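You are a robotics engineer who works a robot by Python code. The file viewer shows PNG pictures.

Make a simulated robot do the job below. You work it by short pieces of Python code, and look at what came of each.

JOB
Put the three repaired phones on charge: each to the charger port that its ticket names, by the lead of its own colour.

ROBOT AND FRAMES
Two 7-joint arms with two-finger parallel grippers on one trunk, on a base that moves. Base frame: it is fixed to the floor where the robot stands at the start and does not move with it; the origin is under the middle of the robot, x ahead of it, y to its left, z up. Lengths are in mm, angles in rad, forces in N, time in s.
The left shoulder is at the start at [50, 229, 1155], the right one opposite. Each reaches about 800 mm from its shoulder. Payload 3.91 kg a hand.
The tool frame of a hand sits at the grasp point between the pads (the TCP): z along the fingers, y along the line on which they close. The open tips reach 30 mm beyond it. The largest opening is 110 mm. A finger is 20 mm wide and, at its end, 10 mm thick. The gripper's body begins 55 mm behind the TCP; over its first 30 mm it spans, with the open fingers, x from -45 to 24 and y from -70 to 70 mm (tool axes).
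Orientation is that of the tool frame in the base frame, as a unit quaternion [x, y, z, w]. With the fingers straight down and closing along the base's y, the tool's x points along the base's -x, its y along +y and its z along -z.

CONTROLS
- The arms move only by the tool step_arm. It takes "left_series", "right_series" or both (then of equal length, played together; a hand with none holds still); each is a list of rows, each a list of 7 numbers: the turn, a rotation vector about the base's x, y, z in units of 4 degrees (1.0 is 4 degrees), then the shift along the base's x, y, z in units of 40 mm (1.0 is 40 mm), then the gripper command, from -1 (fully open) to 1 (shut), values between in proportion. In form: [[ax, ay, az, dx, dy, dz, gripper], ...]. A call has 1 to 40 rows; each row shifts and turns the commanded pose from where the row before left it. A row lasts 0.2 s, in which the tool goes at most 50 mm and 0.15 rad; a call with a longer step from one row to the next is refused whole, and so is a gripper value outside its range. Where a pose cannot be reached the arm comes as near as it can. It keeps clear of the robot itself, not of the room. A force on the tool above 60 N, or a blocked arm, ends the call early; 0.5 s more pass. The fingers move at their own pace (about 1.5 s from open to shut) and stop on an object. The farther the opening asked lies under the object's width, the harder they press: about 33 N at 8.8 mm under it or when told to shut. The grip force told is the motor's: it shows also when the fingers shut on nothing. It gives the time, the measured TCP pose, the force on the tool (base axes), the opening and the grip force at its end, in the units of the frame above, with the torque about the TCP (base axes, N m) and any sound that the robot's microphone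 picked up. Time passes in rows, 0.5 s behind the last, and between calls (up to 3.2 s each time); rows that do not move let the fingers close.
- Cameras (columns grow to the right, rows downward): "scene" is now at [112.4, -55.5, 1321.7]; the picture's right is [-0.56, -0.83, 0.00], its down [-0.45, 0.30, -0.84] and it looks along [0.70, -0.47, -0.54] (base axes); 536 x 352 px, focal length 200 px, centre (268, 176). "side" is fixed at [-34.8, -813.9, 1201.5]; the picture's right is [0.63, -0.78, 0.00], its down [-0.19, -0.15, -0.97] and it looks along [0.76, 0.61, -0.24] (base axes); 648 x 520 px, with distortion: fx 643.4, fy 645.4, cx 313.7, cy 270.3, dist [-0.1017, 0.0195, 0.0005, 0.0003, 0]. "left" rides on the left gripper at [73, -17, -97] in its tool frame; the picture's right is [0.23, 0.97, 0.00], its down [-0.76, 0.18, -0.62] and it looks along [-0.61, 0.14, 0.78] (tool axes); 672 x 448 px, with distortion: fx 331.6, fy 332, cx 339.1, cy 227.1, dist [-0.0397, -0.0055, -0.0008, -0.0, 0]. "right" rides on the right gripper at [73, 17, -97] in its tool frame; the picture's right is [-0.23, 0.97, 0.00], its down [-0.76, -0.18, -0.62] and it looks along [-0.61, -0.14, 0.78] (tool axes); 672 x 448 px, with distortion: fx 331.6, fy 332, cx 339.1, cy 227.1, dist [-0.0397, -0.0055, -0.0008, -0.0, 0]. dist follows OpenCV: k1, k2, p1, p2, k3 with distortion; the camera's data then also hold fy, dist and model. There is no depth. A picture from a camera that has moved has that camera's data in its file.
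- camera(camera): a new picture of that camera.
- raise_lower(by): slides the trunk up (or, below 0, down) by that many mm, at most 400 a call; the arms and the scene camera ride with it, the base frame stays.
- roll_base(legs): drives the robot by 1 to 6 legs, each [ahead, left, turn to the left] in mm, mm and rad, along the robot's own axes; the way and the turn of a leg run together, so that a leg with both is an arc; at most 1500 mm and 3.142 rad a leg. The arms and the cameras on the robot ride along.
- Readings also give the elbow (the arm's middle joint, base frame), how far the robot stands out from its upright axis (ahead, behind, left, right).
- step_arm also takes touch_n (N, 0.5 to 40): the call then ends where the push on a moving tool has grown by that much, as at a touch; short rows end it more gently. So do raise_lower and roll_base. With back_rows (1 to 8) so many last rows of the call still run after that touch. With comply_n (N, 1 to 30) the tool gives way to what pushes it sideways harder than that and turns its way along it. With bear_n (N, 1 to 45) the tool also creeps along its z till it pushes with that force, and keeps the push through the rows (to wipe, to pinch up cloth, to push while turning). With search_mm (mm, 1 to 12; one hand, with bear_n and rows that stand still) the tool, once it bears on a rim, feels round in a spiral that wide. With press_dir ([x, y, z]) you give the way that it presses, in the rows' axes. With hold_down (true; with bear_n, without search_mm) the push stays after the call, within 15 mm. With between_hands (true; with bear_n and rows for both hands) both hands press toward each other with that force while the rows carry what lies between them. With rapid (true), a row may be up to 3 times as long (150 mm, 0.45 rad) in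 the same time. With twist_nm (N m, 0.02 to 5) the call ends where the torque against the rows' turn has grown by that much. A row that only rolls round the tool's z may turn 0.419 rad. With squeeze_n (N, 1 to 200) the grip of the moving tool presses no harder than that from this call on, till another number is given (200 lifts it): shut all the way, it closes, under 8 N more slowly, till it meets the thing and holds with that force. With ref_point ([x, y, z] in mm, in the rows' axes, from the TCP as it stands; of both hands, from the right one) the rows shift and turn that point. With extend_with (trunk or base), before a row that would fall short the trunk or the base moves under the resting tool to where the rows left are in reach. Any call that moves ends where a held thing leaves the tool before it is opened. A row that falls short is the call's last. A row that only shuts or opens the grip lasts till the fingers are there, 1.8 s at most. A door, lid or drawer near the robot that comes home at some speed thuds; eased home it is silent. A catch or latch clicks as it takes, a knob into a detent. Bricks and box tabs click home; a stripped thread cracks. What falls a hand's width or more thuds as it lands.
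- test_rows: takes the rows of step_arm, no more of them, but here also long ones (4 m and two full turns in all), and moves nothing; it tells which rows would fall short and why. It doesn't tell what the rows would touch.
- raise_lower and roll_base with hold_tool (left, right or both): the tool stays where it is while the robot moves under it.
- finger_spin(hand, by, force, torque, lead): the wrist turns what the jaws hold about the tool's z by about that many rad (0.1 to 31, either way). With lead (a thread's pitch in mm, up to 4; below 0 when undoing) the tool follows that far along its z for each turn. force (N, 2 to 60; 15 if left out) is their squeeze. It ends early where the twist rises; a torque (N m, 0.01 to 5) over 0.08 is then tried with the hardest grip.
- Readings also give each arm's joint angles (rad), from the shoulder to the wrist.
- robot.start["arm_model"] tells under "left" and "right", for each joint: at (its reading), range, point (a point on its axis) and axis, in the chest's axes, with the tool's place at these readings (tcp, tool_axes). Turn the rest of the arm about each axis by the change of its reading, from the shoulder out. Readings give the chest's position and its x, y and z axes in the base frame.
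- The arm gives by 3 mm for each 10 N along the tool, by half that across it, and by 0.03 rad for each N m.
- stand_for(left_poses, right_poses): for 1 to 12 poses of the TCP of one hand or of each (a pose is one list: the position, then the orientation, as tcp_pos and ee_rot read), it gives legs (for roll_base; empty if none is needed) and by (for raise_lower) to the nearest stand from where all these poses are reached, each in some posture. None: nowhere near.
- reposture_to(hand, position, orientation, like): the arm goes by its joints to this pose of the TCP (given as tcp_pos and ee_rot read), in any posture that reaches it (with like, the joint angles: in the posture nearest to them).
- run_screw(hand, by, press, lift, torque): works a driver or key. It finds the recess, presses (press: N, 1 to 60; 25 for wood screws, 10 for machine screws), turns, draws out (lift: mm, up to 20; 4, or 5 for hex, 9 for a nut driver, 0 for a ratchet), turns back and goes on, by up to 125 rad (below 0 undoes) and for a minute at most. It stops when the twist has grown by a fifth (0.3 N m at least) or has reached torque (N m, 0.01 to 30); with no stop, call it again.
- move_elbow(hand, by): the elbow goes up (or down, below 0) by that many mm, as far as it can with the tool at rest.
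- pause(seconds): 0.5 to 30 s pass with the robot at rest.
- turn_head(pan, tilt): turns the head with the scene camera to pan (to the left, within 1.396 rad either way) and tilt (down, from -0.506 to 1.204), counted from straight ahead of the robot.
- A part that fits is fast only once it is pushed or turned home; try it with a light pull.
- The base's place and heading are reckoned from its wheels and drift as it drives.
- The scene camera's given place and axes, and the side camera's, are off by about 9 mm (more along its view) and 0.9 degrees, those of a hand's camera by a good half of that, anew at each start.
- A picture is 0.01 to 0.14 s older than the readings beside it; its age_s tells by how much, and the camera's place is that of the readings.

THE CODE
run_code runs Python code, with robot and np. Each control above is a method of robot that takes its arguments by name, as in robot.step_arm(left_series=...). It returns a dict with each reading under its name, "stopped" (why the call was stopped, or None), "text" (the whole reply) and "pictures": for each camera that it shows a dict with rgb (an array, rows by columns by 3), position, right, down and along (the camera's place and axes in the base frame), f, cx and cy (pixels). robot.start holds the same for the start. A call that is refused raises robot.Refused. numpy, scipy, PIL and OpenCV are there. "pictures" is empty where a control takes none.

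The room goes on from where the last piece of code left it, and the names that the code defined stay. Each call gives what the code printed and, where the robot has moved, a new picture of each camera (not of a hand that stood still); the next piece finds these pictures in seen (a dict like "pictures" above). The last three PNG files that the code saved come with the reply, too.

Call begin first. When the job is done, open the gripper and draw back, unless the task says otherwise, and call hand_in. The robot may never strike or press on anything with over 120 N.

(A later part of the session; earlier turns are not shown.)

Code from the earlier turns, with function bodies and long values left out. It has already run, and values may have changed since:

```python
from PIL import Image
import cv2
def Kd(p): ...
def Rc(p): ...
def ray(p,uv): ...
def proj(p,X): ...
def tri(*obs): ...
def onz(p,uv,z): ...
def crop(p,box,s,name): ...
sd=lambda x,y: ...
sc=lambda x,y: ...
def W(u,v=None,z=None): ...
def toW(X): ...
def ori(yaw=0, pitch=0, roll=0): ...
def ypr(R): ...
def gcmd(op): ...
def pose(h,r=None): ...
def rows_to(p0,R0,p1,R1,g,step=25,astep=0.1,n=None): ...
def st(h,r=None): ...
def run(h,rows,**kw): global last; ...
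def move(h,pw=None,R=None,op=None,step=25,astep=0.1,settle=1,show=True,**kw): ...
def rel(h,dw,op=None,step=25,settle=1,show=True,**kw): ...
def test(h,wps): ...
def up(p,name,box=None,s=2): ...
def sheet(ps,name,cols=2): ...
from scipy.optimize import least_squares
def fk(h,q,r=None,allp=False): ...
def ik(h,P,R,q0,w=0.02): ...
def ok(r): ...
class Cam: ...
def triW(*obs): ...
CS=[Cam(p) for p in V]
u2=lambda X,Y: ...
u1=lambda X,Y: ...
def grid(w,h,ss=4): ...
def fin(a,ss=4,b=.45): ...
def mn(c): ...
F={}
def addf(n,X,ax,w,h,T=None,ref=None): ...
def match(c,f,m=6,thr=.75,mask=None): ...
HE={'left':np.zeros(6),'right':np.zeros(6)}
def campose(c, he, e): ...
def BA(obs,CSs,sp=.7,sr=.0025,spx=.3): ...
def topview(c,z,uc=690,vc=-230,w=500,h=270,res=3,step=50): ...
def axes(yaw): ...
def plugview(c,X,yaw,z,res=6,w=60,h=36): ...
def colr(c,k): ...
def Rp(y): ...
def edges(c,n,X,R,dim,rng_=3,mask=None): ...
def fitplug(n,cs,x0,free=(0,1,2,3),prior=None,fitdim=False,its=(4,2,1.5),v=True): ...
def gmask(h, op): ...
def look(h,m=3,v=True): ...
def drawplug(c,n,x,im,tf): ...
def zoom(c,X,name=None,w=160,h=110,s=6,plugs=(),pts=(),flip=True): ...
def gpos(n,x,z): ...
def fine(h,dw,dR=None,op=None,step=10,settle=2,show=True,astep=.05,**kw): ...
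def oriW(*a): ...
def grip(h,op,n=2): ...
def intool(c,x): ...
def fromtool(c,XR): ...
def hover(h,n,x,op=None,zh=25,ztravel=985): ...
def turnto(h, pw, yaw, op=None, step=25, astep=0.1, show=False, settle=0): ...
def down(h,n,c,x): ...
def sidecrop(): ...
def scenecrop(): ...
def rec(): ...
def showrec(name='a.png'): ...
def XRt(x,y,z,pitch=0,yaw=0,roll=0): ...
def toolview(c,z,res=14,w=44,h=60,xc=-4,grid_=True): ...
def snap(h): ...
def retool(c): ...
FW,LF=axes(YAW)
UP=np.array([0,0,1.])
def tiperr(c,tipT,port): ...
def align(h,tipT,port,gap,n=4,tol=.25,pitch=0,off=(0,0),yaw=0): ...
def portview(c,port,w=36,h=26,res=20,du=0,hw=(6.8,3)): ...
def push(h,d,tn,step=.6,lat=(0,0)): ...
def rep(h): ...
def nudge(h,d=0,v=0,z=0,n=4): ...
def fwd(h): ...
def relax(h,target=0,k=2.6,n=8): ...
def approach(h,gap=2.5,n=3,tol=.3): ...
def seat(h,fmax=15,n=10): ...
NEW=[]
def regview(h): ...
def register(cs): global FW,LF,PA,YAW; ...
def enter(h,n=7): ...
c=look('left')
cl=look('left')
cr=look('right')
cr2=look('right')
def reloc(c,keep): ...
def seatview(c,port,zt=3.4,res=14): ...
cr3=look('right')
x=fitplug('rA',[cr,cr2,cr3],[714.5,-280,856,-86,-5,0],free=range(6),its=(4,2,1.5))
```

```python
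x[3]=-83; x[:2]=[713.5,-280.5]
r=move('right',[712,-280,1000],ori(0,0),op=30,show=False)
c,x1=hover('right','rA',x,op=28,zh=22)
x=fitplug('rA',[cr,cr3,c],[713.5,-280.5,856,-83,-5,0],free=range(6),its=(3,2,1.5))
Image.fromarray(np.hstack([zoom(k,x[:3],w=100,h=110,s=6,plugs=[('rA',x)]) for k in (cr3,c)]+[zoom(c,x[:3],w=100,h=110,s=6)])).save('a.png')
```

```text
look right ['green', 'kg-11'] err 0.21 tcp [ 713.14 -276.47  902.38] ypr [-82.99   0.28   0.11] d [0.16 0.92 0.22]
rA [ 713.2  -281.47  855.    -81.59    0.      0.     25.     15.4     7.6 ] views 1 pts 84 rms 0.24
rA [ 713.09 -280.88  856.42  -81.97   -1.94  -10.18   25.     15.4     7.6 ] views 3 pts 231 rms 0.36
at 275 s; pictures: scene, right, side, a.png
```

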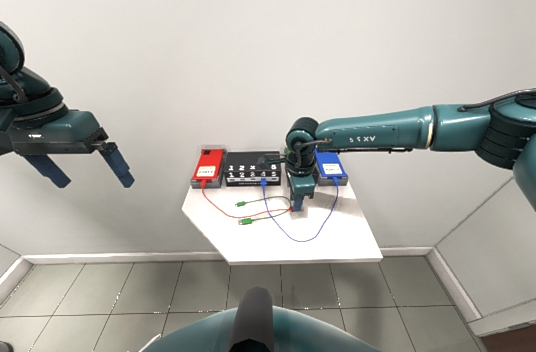

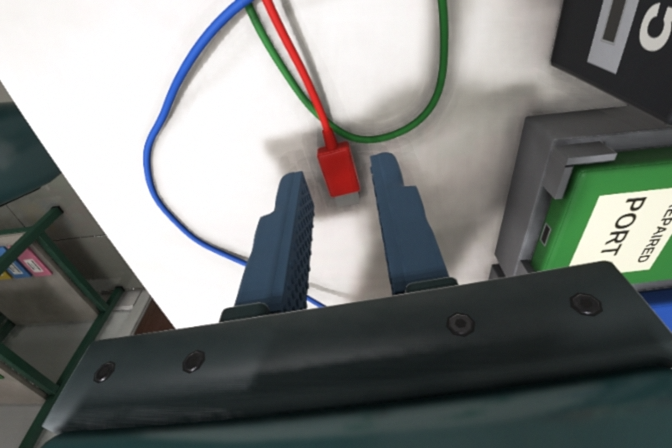

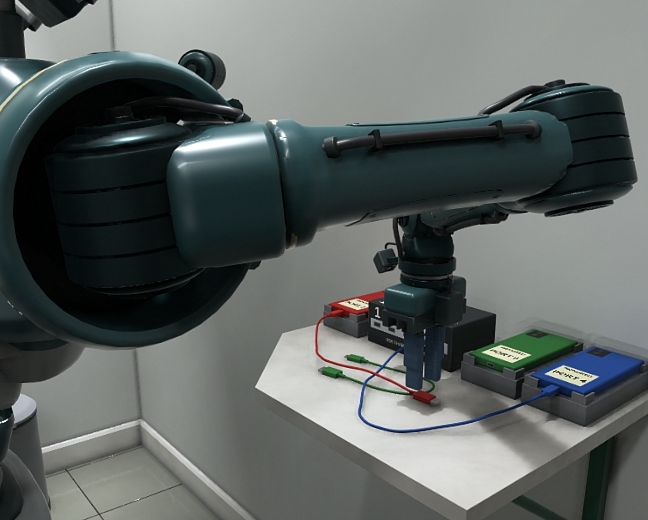

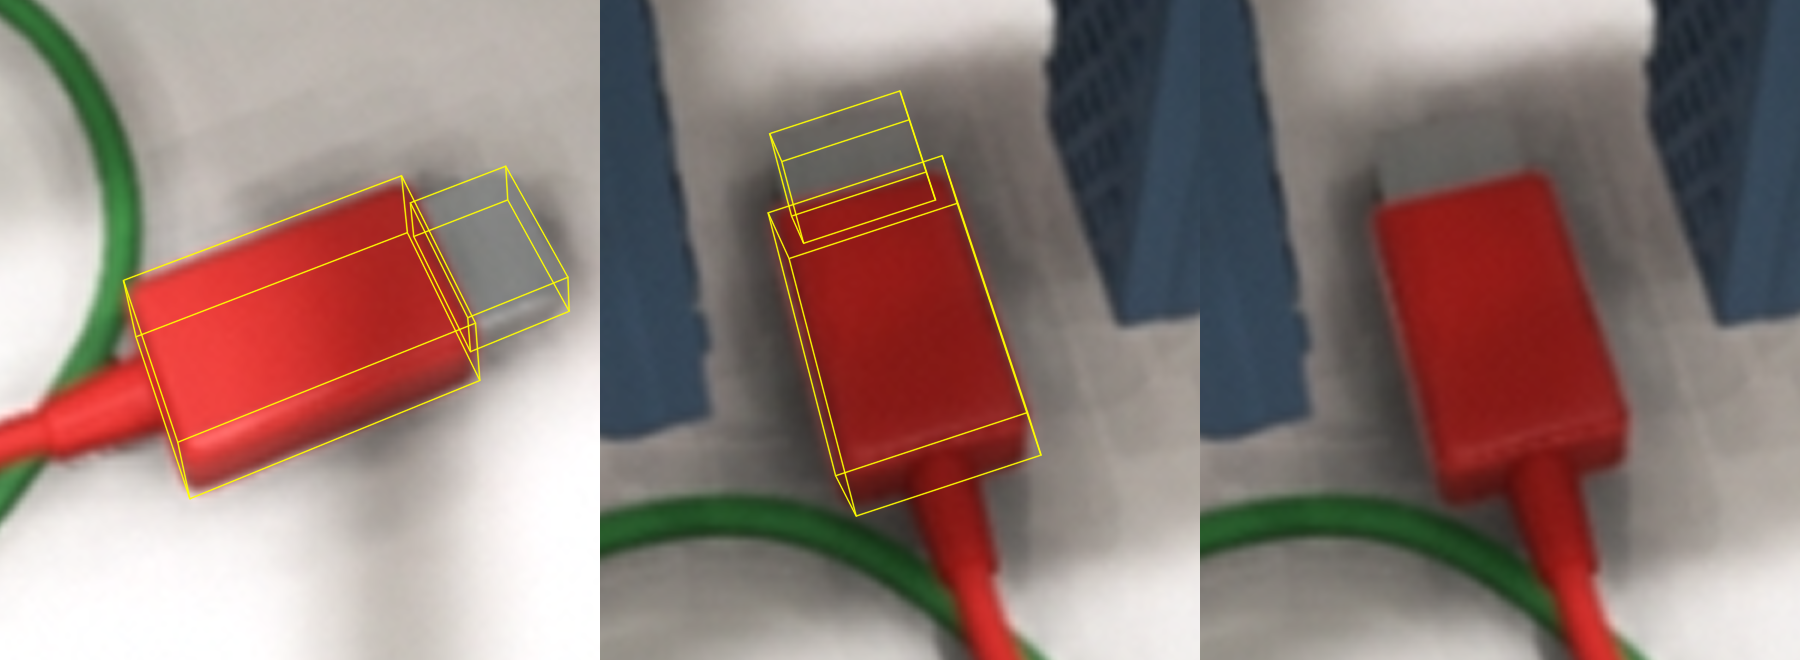

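```python
x=np.array([713.2,-281.0,855.5,-82.3,0,0]); xo=x.copy(); xo[:3]+=axes(x[3])[0]*1.0
c0,x0=down('right','rA',c,xo)
r=grip('right',0,3)
r=fine('right',[0,0,35])
c2=look('right')
Image.fromarray(np.hstack([toolview(c0,22),toolview(c2,22)])).save('a.png')
```

```text
right W [ 713.37 -279.18  883.5 ] ypr [-82.53   0.15   0.17] F [0.43 0.82 0.6 ] T [-0.02  0.01  0.04] op 28.2 gf 0.0 q [ 1.65  0.41 -1.93  1.61 -1.51  1.25 -0.53] stop stopped in row 7 (right hand): the force on the tool changed by as much as was asked; the commanded pose now lies on the row's line, as far along as the tool got
   ["right joints allow a turn about the tool's z of: [3.491, -2.443]", "stopped in row 7 (right hand): the force on the tool changed by as much as was asked; the commanded pose now lies on the row's line, as far along as the tool got"]
look right ['kg-11'] err 0.07 tcp [ 713.35 -278.72  883.44] ypr [-82.46   0.16   0.14] d [1.23 1.37 0.12]
rA [ 713.44 -281.16  855.5   -81.05    0.      0.     25.     15.4     7.6 ] views 1 pts 94 rms 0.17
in tool [-2.36 -0.29 27.95]
right W [ 713.37 -279.18  883.6 ] ypr [-82.53   0.15   0.17] F [ 0.1   0.02 -0.4 ] T [ 0.01 -0.04 -0.05] op 14.7 gf 33.2 q [ 1.65  0.41 -1.93  1.61 -1.51  1.25 -0.53] stop None
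   ["right joints allow a turn about the tool's z of: [3.491, -2.443]"]
right W [ 712.35 -279.21  917.6 ] ypr [-82.37   0.02  -0.32] F [-0.02  0.1   0.5 ] T [-0.01 -0.01  0.03] op 14.7 gf 33.1 q [ 1.7   0.43 -1.89  1.62 -1.46  1.31 -0.54] stop None
   ["right joints allow a turn about the tool's z of: [3.84, -2.443]"]
look right ['green', 'kg-11', 'kg11'] err 0.14 tcp [ 712.86 -278.45  918.46] ypr [-82.38   0.12  -0.27] d [ 0.49  1.4  -0.41]
at 281 s; pictures: scene, right, side, a.png
```

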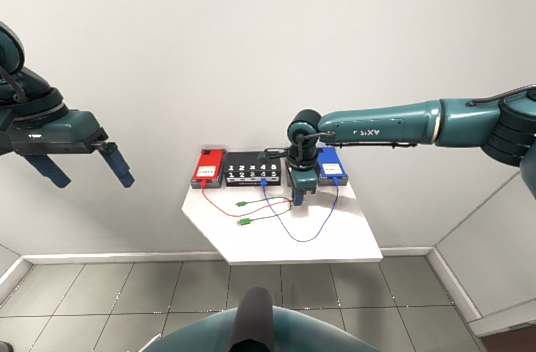

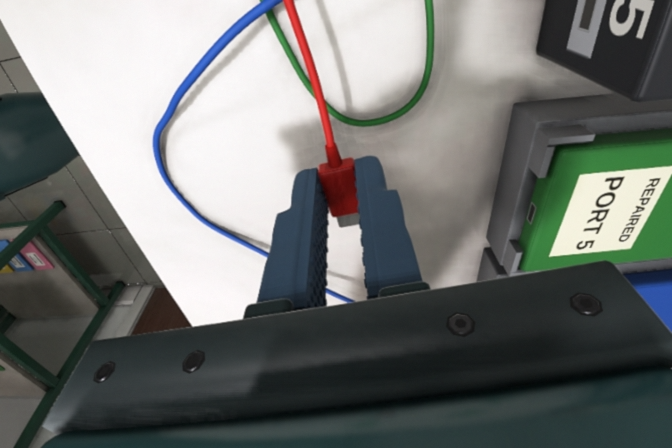

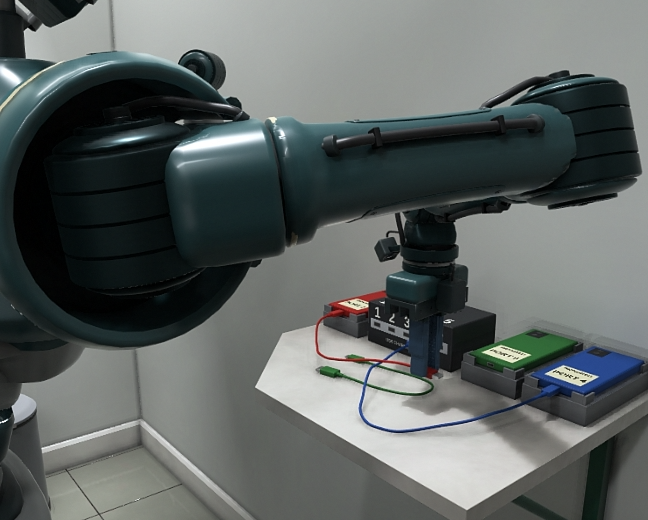

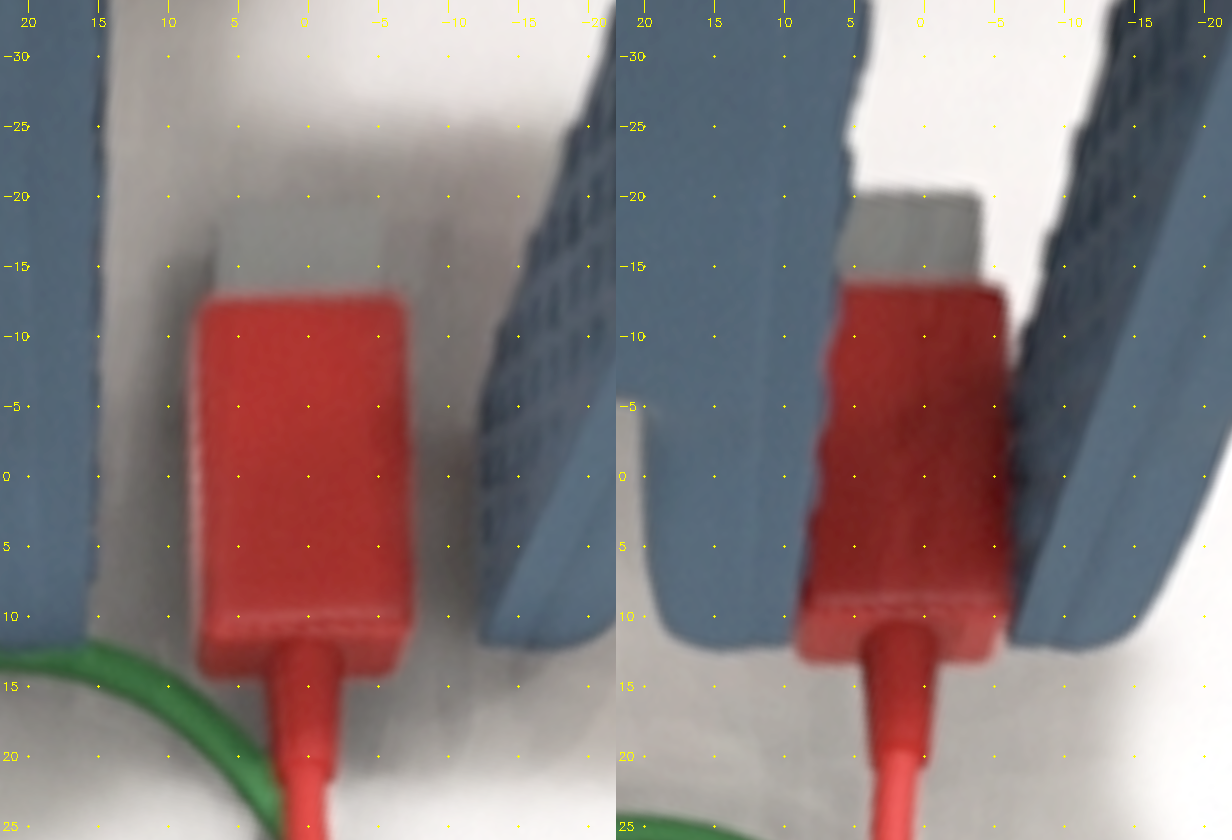

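```python
test('right',[([705,-215,945],ori(-50)),([735,-135,945],ori(-15)),([760,-88,900],ori(0)),([760,-88,880],ori(0))])
turnto('right',[705,-225,945],-50,step=8,settle=1); rec()
turnto('right',[735,-140,940],-10,step=8,settle=1); rec()
turnto('right',[760,-88,905],0,step=8,settle=2,show=True); rec()
showrec()
c=look('right'); Image.fromarray(topview(c,853,uc=740,vc=-100,w=260,h=160,res=4)).save('b.png')
```

```text
every row is in reach
right W [759.87 -87.61 904.2 ] ypr [-0.26 -0.19 -0.37] F [-0.21  0.46 -0.8 ] T [0.   0.   0.01] op 14.8 gf 32.8 q [ 1.53 -0.26 -1.77  0.76 -1.46  1.42 -2.12] stop None
   ["right joints allow a turn about the tool's z of: [5.236, -0.873]"]
look right ['p5', 'kr-11'] err 0.05 tcp [759.88 -88.76 904.47] ypr [-0.29 -0.18 -0.24] d [ 0.9  -0.7  -0.16]
at 288 s; pictures: scene, right, side, a.png, b.png
```

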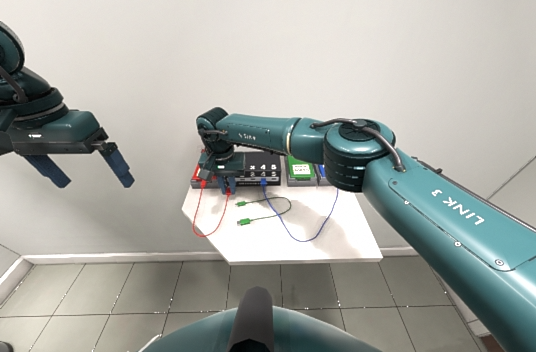

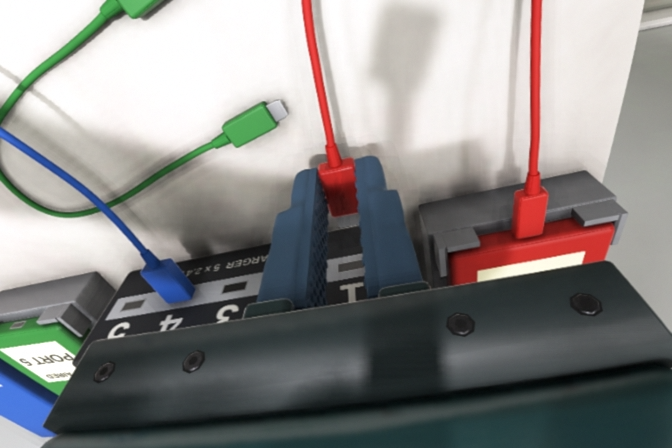

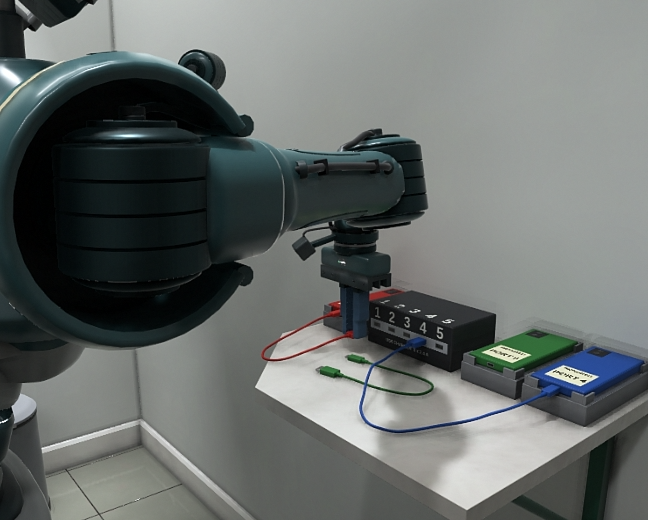

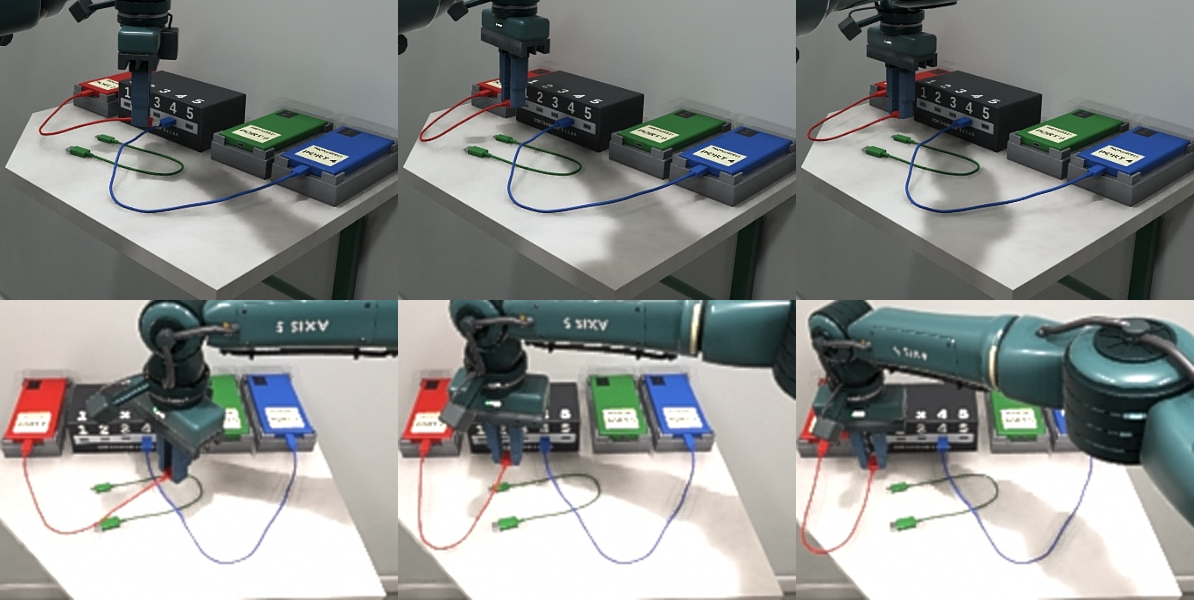

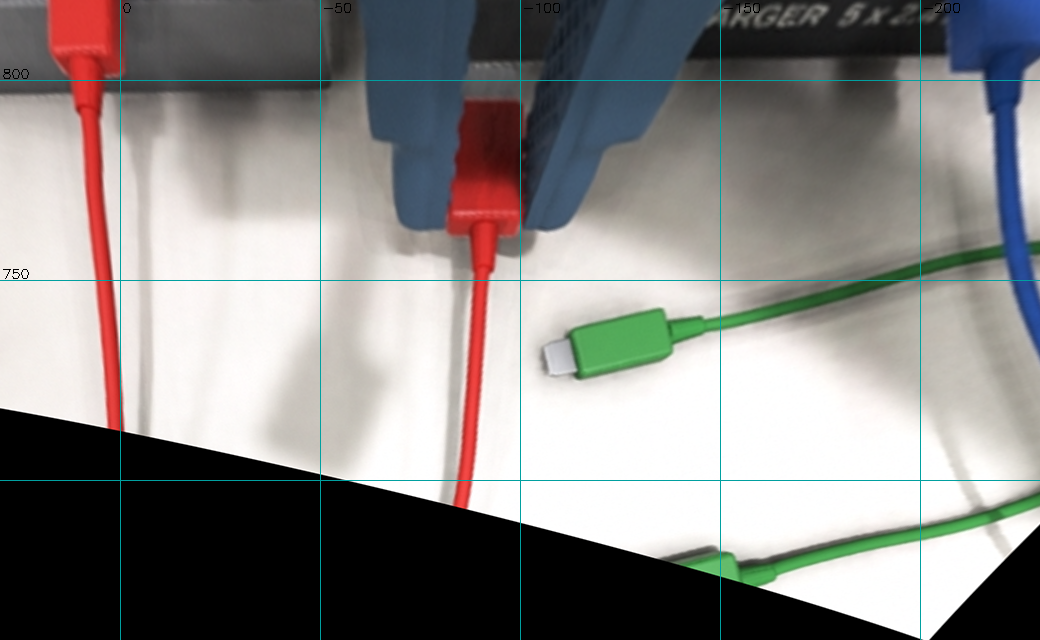

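```python
test('right',[([762,-76,890],ori(0)),([762,-76,880],ori(0)),([755,-80,960],ori(0))])
r=move('right',[762,-76,889],ori(0),step=5,settle=1)
r=fine('right',[0,0,-9],step=.6,settle=0,touch_n=2.5)
r=grip('right',24,2)
c=look('right'); a=toolview(c,24.5)
r=fine('right',[-5,-3,60],step=10,show=False)
r=move('right',[600,-460,1080],ori(0,0),op=110,settle=0,show=False)
r=move('left',[680,-130,1010],ori(0,0),settle=2,show=False); cl=look('left')
Image.fromarray(topview(cl,853,uc=690,vc=-170,w=420,h=300)).save('b.png'); Image.fromarray(a).save('a.png')
```

```text
every row is in reach
right W [761.96 -77.17 888.7 ] ypr [ 0.32  0.13 -0.1 ] F [ 0.18 -0.78  0.3 ] T [-0.02 -0.   -0.01] op 14.7 gf 33.1 q [ 1.49 -0.32 -1.78  0.65 -1.47  1.4  -2.17] stop None
   ["right joints allow a turn about the tool's z of: [5.236, -0.698]"]
right W [762.67 -76.7  883.7 ] ypr [ 0.32  0.13 -0.1 ] F [0.07 0.12 0.8 ] T [ 0.03  0.02 -0.01] op 14.7 gf 32.5 q [ 1.49 -0.33 -1.78  0.64 -1.47  1.4  -2.18] stop stopped in row 10 (right hand): the force on the tool changed by as much as was asked; the commanded pose now lies on the row's line, as far along as the tool got
   ["right joints allow a turn about the tool's z of: [5.236, -0.698]", "stopped in row 10 (right hand): the force on the tool changed by as much as was asked; the commanded pose now lies on the row's line, as far along as the tool got"]
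right W [762.67 -76.7  883.6 ] ypr [ 0.32  0.13 -0.1 ] F [ 0.05 -0.19  0.4 ] T [ 0.01  0.02 -0.03] op 23.5 gf 0.1 q [ 1.49 -0.33 -1.78  0.64 -1.47  1.4  -2.18] stop None
   ["right joints allow a turn about the tool's z of: [5.236, -0.698]"]
look right ['x3'] err 0.04 tcp [762.94 -77.29 884.  ] ypr [0.33 0.04 0.04] d [-0.44 -0.57  0.19]
look left ['p1', 'd1', 't1', 'p2', 'd2', 't2', 'p3', 'd3', 't3', 'd4', 't4', 'p5', 'd5', 't5', 'x1', 'x2', 'kr-1-1', 'kr1-1', 'kr11'] err 0.06 tcp [ 680.57 -128.   1010.08] ypr [ 0.02  0.09 -0.04] d [ 0.7   0.44 -0.21]
at 301 s; pictures: scene, right, left, side, b.png, a.png
```

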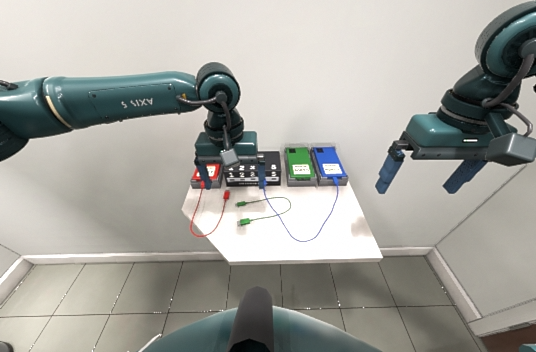

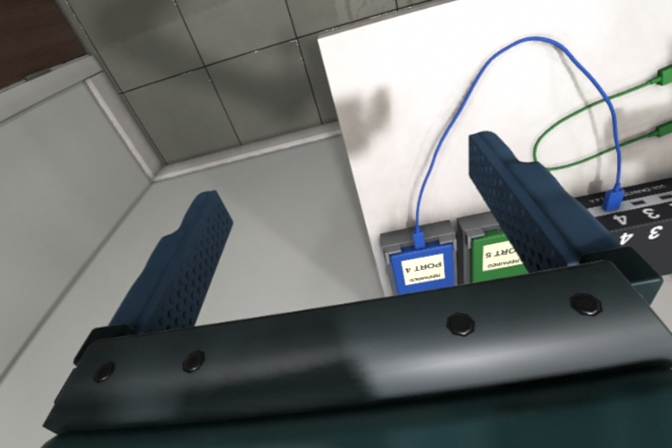

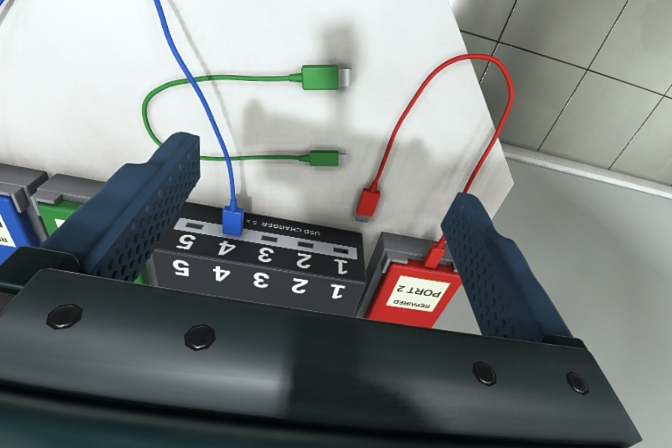

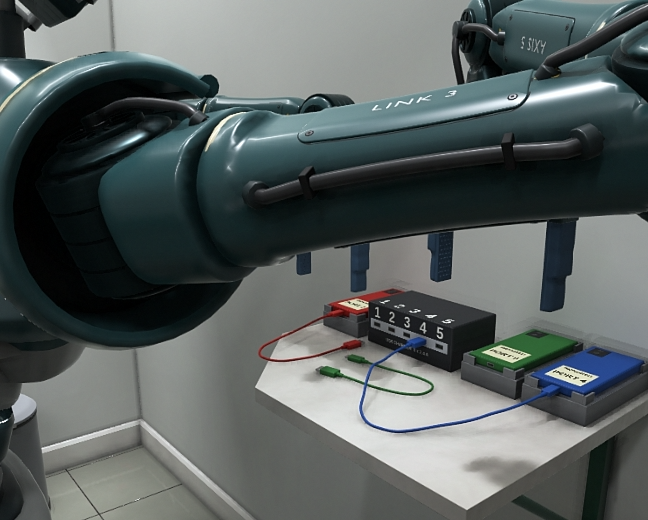

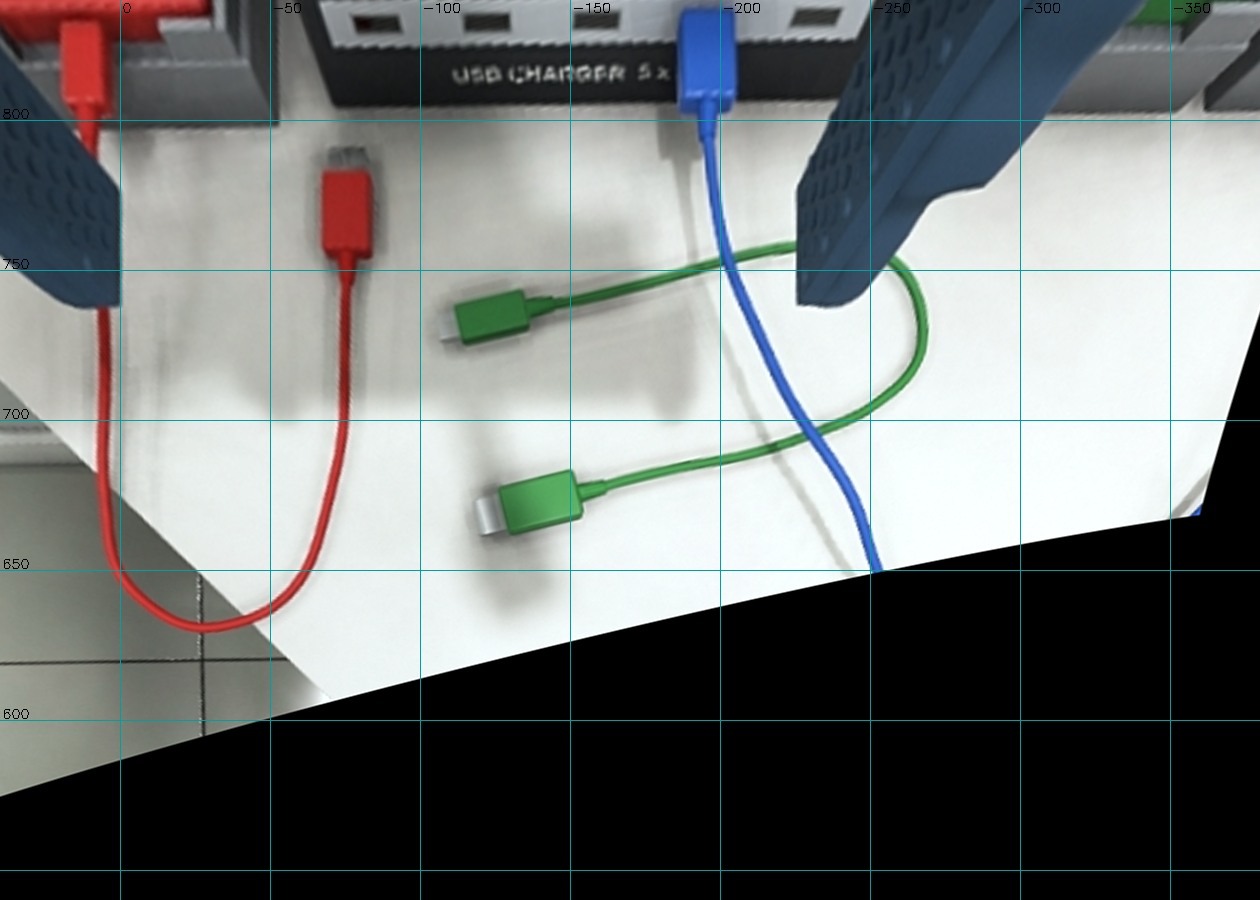

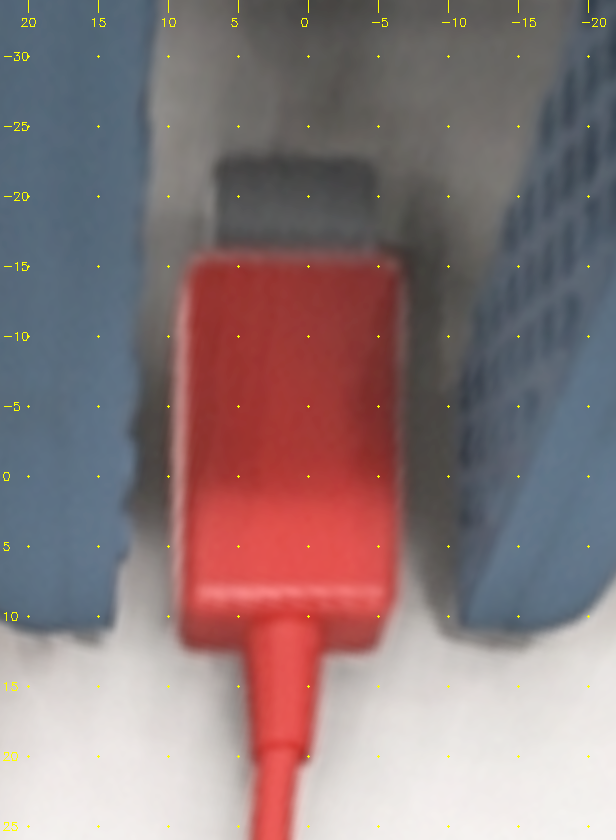

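```python
r=move('left',[680,-40,1040],ori(0,0),show=False)
last=robot.roll_base(legs=[[0,-90,0]]); print(last['robot x, y, heading'],last['stopped'])
NEW=[]
r=move('left',[720,-260,1010],ori(0,0),settle=2,show=False); regview('left')
r=move('left',[735,-290,960],ori(0,18),settle=2,show=False); regview('left')
r=move('left',[720,-170,980],ori(0,12),settle=2,show=False); regview('left')
r=move('left',[690,-120,1000],ori(0,0),settle=2); regview('left')
register(NEW)
xc=fitplug('gC',NEW,[733,-124,854.5,104,0,0],free=(0,1,3),its=(5,3,2))
test('left',[(gpos('gC',xc,985),ori(52)),(gpos('gC',xc,985),ori(104)),(gpos('gC',xc,880),ori(104)),([730,-110,1110],ori(100)),([700,-220,1050],ori(50)),([720,-300,930],ori(0)),([800,-309,911],ori(1))])
```

```text
[173.0, -337.2, -0.223] None
left 13 [0.   0.86 0.  ]
left 14 [-0.03  0.15 -0.04]
left 19 [0.   0.72 0.65]
left W [ 689.01 -119.35 1001.4 ] ypr [ 0.09 -0.24  0.09] F [-0.74  0.55 -0.2 ] T [ 0.02 -0.01 -0.04] op 109.6 gf 0.0 q [ 1.75  0.74 -1.68  1.83 -1.43  1.56 -2.06] stop None
   ["left joints allow a turn about the tool's z of: [0.873, -5.061]"]
left 16 [0.13 2.62 0.  ]
shift [0.15 1.11] 0.125804391409241
gC [ 733.7  -123.02  854.5   102.86    0.      0.     23.2    11.6     6.8 ] views 4 pts 203 rms 0.63
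every row is in reach
at 310 s; pictures: scene, right, left, side
```

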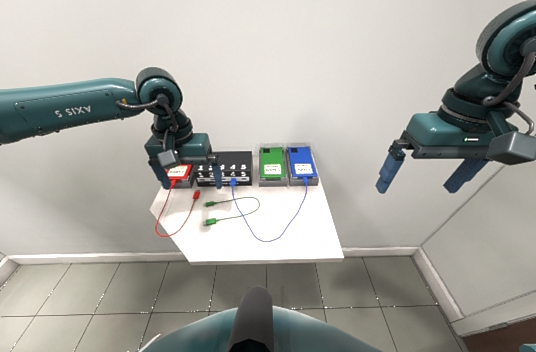

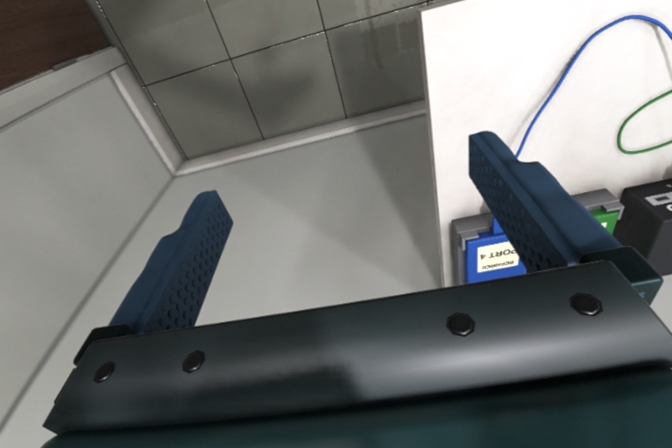

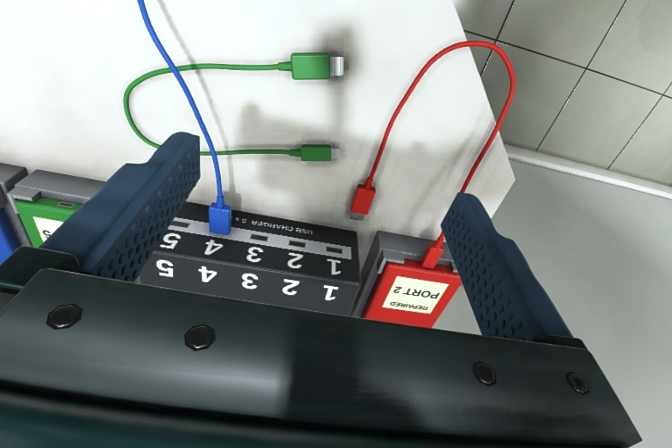

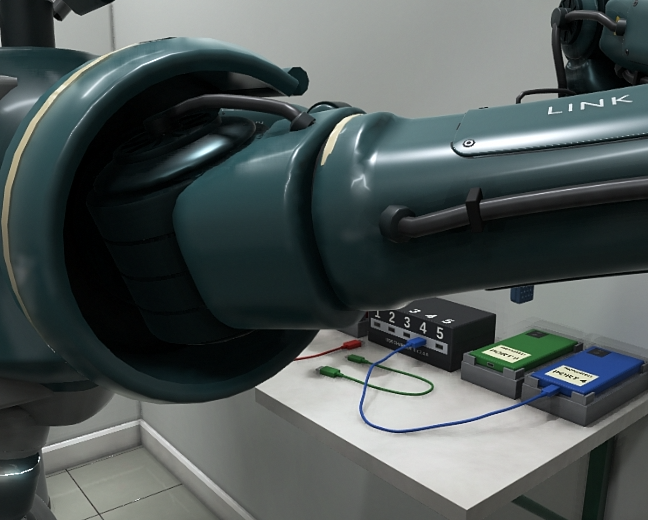

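```python
c,x=hover('left','gC',xc)
c0,x0=down('left','gC',c,x)
r=grip('left',0,3)
r=fine('left',[0,0,25])
c2=look('left')
Image.fromarray(np.hstack([toolview(c0,22.6),toolview(c2,22.6)])).save('a.png')
```

```text
look left ['t1', 'd2', 't2', 'p3', 'd3'] err 0.09 tcp [ 737.1  -128.27  906.12] ypr [102.91   0.12  -0.15] d [ 0.44  0.25 -0.02]
gC [ 733.28 -123.48  854.5   103.1     0.      0.     23.2    11.6     6.8 ] views 1 pts 68 rms 0.14
left W [ 734.27 -126.82  879.  ] ypr [102.98  -0.     0.  ] F [ 0.14 -0.17  0.  ] T [-0.02  0.04 -0.02] op 26.0 gf 0.3 q [ 1.59  0.61 -1.86  1.6  -1.56  1.29 -0.36] stop stopped in row 10 (left hand): the force on the tool changed by as much as was asked; the commanded pose now lies on the row's line, as far along as the tool got
   ["left joints allow a turn about the tool's z of: [2.618, -3.316]", "stopped in row 10 (left hand): the force on the tool changed by as much as was asked; the commanded pose now lies on the row's line, as far along as the tool got"]
look left ['p2', 'd2', 'p3', 'd3', 'x1'] err 0.1 tcp [ 735.19 -127.2   880.69] ypr [103.14  -0.17   0.03] d [ 0.23  0.45 -0.11]
gC [ 733.4  -123.4   854.5   102.69    0.      0.     23.2    11.6     6.8 ] views 1 pts 75 rms 0.3
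in tool [-4.18  0.87 26.18]
left W [ 734.24 -126.72  879.  ] ypr [102.98  -0.     0.  ] F [-0.13 -0.75  0.2 ] T [-0.02  0.03  0.02] op 11.6 gf 33.7 q [ 1.59  0.61 -1.86  1.6  -1.56  1.29 -0.36] stop None
   ["left joints allow a turn about the tool's z of: [2.618, -3.316]"]
left W [ 734.75 -126.7   905.3 ] ypr [102.98  -0.     0.  ] F [0.61 0.45 0.1 ] T [ 0.02 -0.01  0.05] op 11.6 gf 33.1 q [ 1.63  0.62 -1.83  1.62 -1.53  1.34 -0.36] stop None
   ["left joints allow a turn about the tool's z of: [2.618, -3.316]"]
look left ['t1', 'p2', 'd2', 't2', 'p3', 'd3'] err 0.14 tcp [ 735.09 -126.93  905.43] ypr [103.12  -0.17  -0.05] d [ 0.25 -0.43 -0.79]
at 321 s; pictures: scene, left, side, a.png
```

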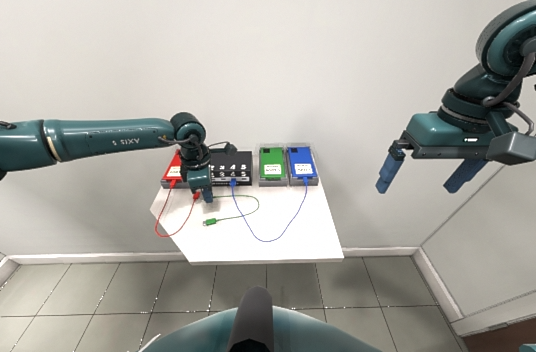

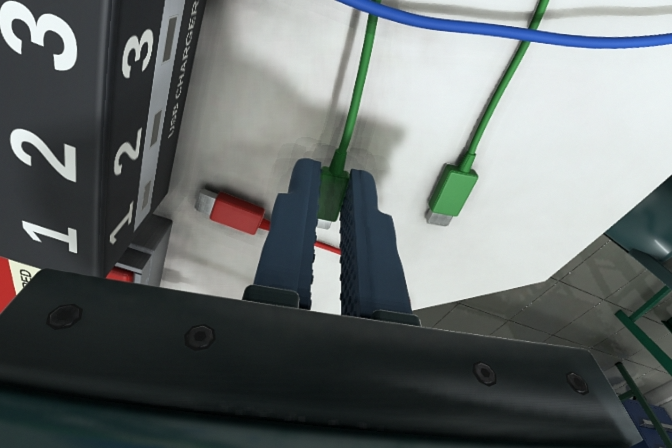

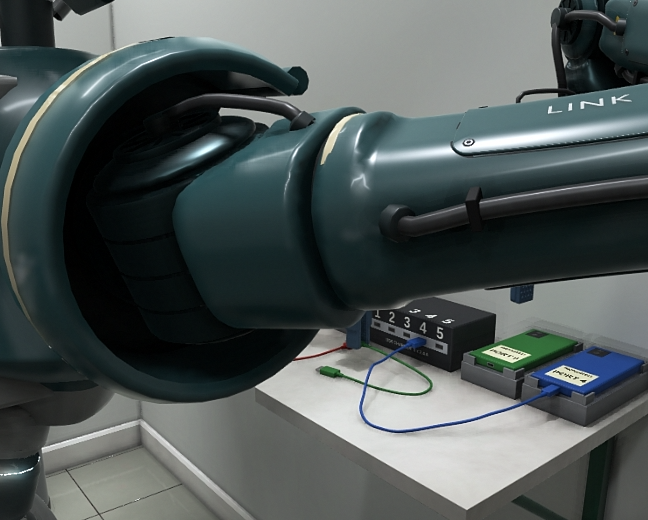

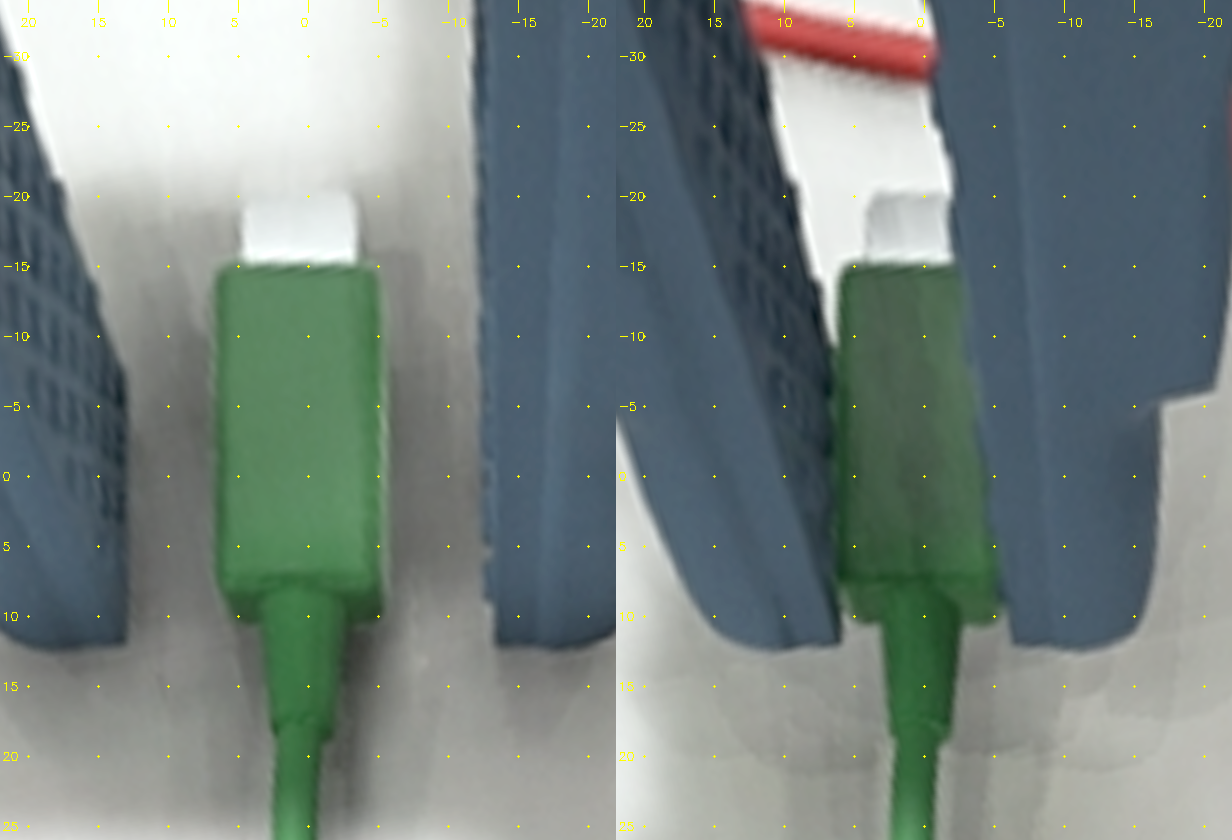

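```python
def scenecrop():
    return cv2.resize(robot.camera(camera='scene')['pictures']['scene']['rgb'][120:270,145:344],None,fx=2,fy=2,interpolation=cv2.INTER_CUBIC)
turnto('left',[735,-70,935],98,step=8,settle=1); rec()
turnto('left',[740,-30,990],85,step=8,settle=1,show=True); rec()
turnto('left',[745,-40,1050],65,step=8,settle=1,show=True); rec()
showrec()
```

```text
left W [740.2  -30.28 989.6 ] ypr [84.83  0.16  0.03] F [-0.05  0.19 -0.1 ] T [-0.02 -0.   -0.01] op 11.6 gf 32.9 q [ 1.77  0.85 -1.76  1.62 -1.44  1.53 -0.91] stop None
   ["left joints allow a turn about the tool's z of: [2.094, -3.84]"]
left W [ 744.86  -38.85 1050.2 ] ypr [65.01 -0.05 -0.1 ] F [-0.02 -1.24  0.  ] T [-0.05  0.01 -0.02] op 11.6 gf 32.6 q [ 1.85  0.8  -1.7   1.57 -1.38  1.64 -1.25] stop None
   ["left joints allow a turn about the tool's z of: [1.745, -4.363]"]
at 329 s; pictures: scene, left, side, a.png
```

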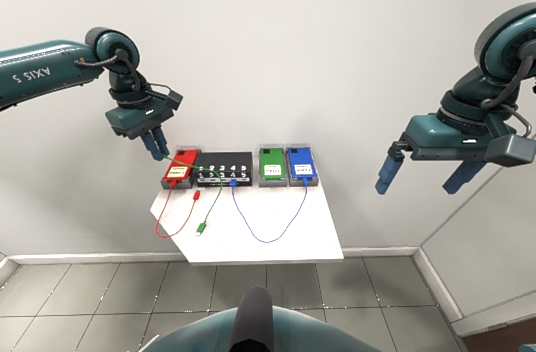

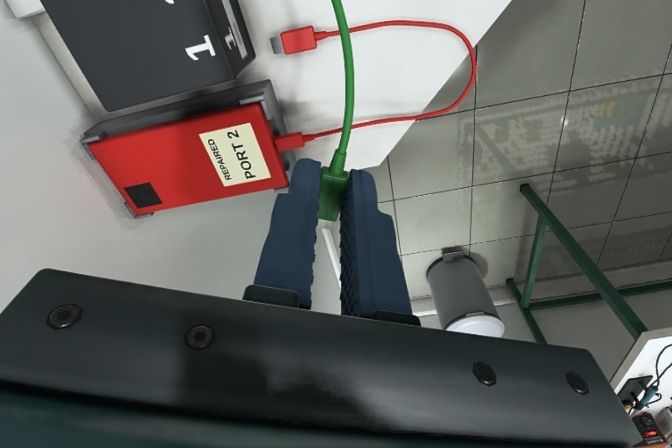

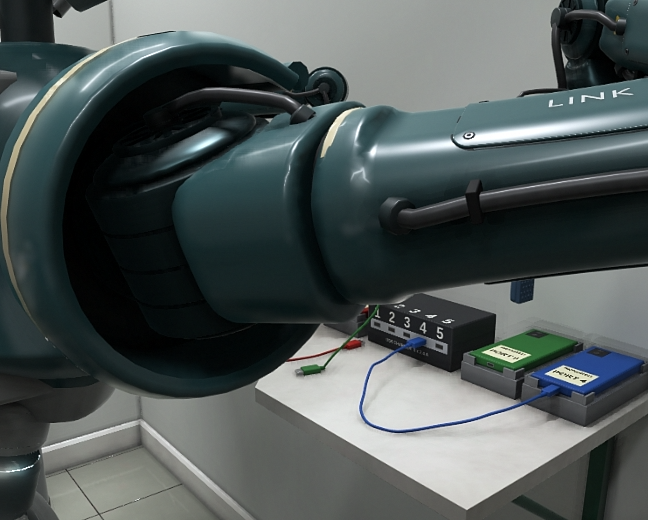

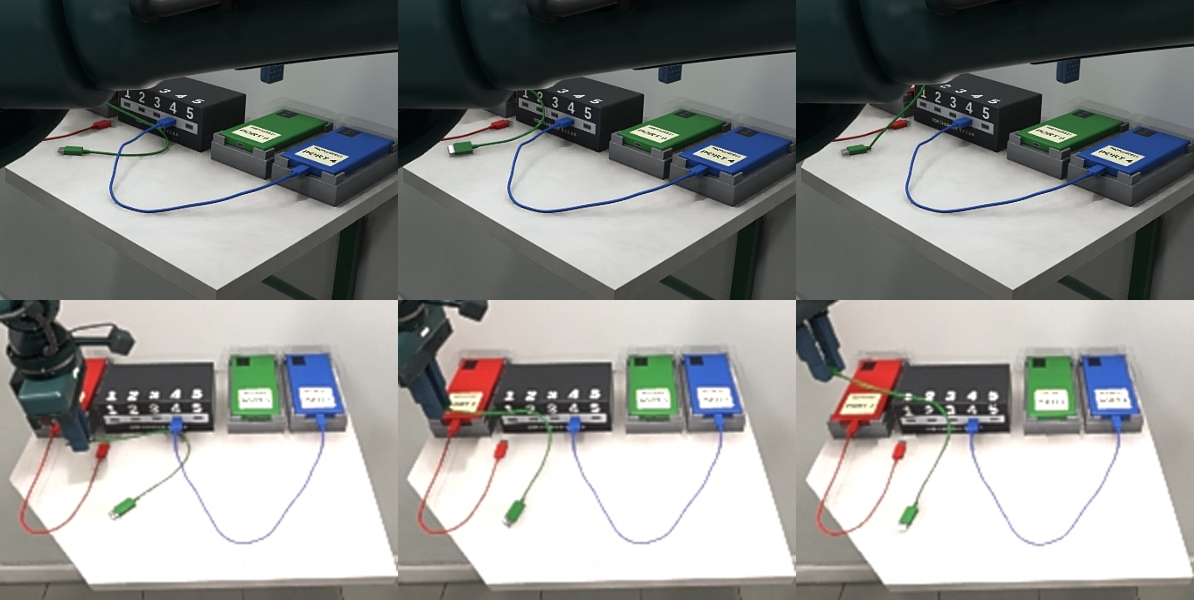

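```python
turnto('left',[750,-120,1050],25,step=8,settle=1); rec()
turnto('left',[745,-220,1030],0,step=8,settle=1,show=True); rec()
turnto('left',[745,-300,975],-5,step=8,settle=1,show=True); rec()
showrec()
```

```text
left W [ 744.17 -220.81 1029.1 ] ypr [ 0.09 -0.21 -0.14] F [-0.43 -0.82 -0.3 ] T [0. 0. 0.] op 11.6 gf 32.8 q [ 1.76  0.36 -1.63  1.44 -1.4   1.6  -2.07] stop None
   ["left joints allow a turn about the tool's z of: [0.873, -5.411]"]
left W [ 747.   -298.48  975.1 ] ypr [-4.54 -0.17  0.32] F [ 0.19 -0.37  0.2 ] T [0.02 0.   0.  ] op 11.6 gf 32.7 q [ 1.66  0.13 -1.67  1.27 -1.46  1.52 -2.09] stop None
   ["left joints allow a turn about the tool's z of: [0.873, -5.411]"]
at 338 s; pictures: scene, left, side, a.png
```

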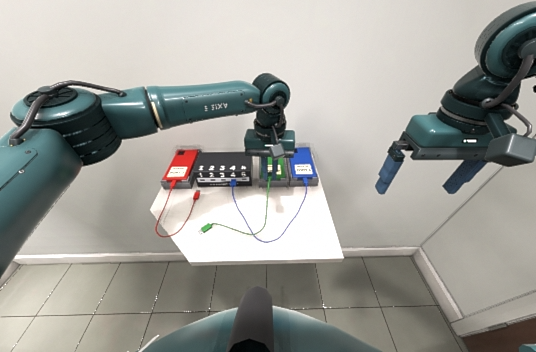

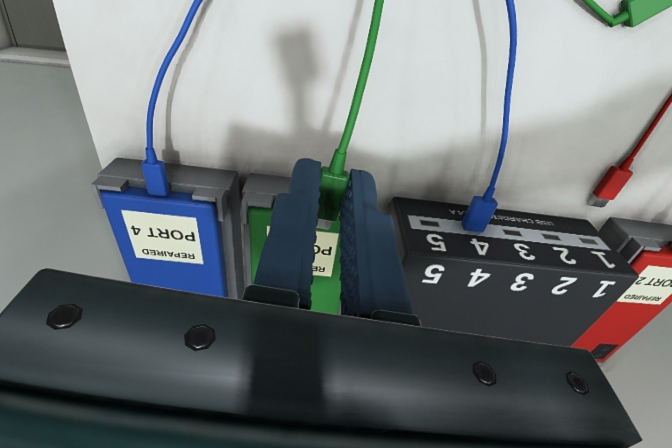

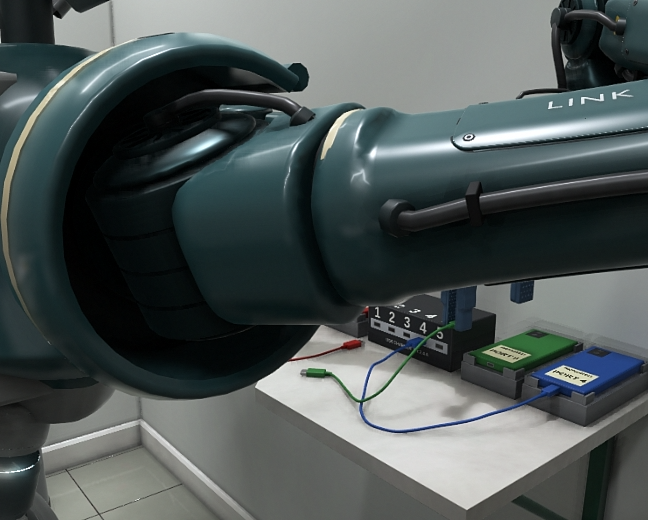

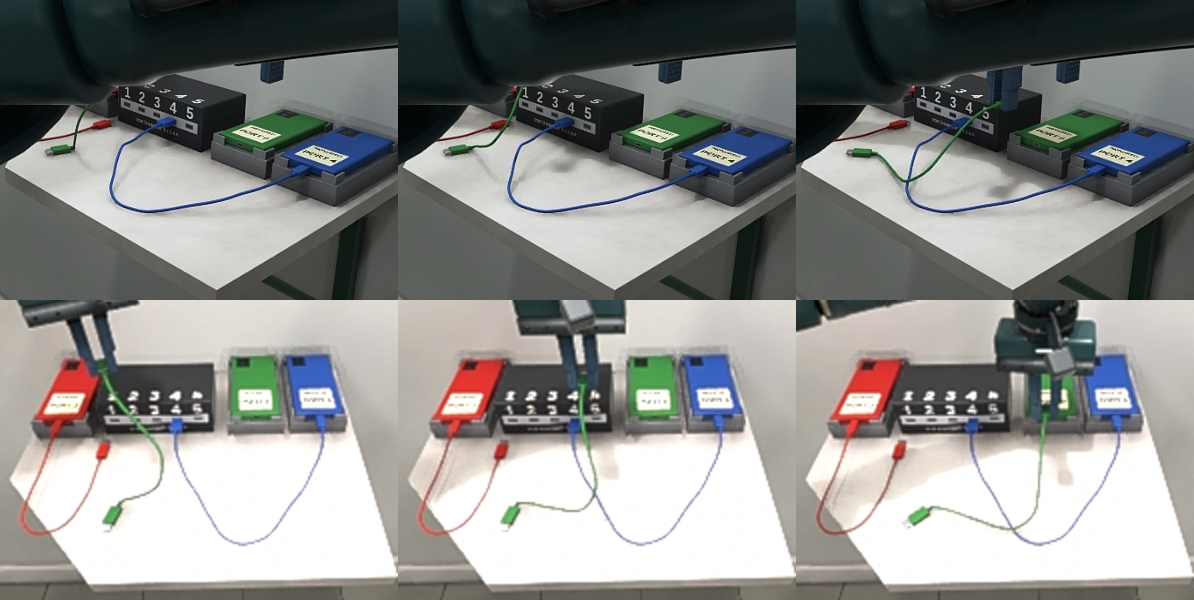

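```python
turnto('left',[768,-309,911.5],1,step=8,settle=2,show=True)
tipT=np.array([-22.3,0.4,26.2]); PORT='green'
c=approach('left',gap=2.0); print([o[0] for o in c.ob])
Image.fromarray(np.hstack([portview(c,PORT),toolview(c,22.6)[:520]])).save('b.png')
```

```text
left W [ 767.06 -309.74  911.4 ] ypr [ 0.66  0.25 -0.2 ] F [ 0.37  0.6  -1.1 ] T [ 0.06 -0.03  0.02] op 11.6 gf 33.2 q [ 1.55  0.06 -1.72  1.12 -1.53  1.42 -2.07] stop None
   ["left joints allow a turn about the tool's z of: [0.873, -5.061]"]
tip [-5.77 -0.02  0.01] ypr [ 0.87  0.22 -0.18] 8 F [-0.08  0.39  0.1 ] T [-0.03 -0.03  0.03] op 11.6 | stop:  []
tip [-3.73  0.04 -0.01] ypr [ 0.84  0.19 -0.2 ] 9 F [-0.52  0.5   0.2 ] T [-0.    0.05  0.02] op 11.6 | stop:  []
tip [-2.09  0.08 -0.05] ypr [ 0.83  0.19 -0.19] 9 F [ 0.38 -0.33 -0.1 ] T [-0.03  0.   -0.01] op 11.6 | stop:  []
['p2', 'p3', 'd3', 'd4', 'p5', 'd5', 'x1', 'kb-11', 'kb11']
at 343 s; pictures: scene, left, side, b.png
```

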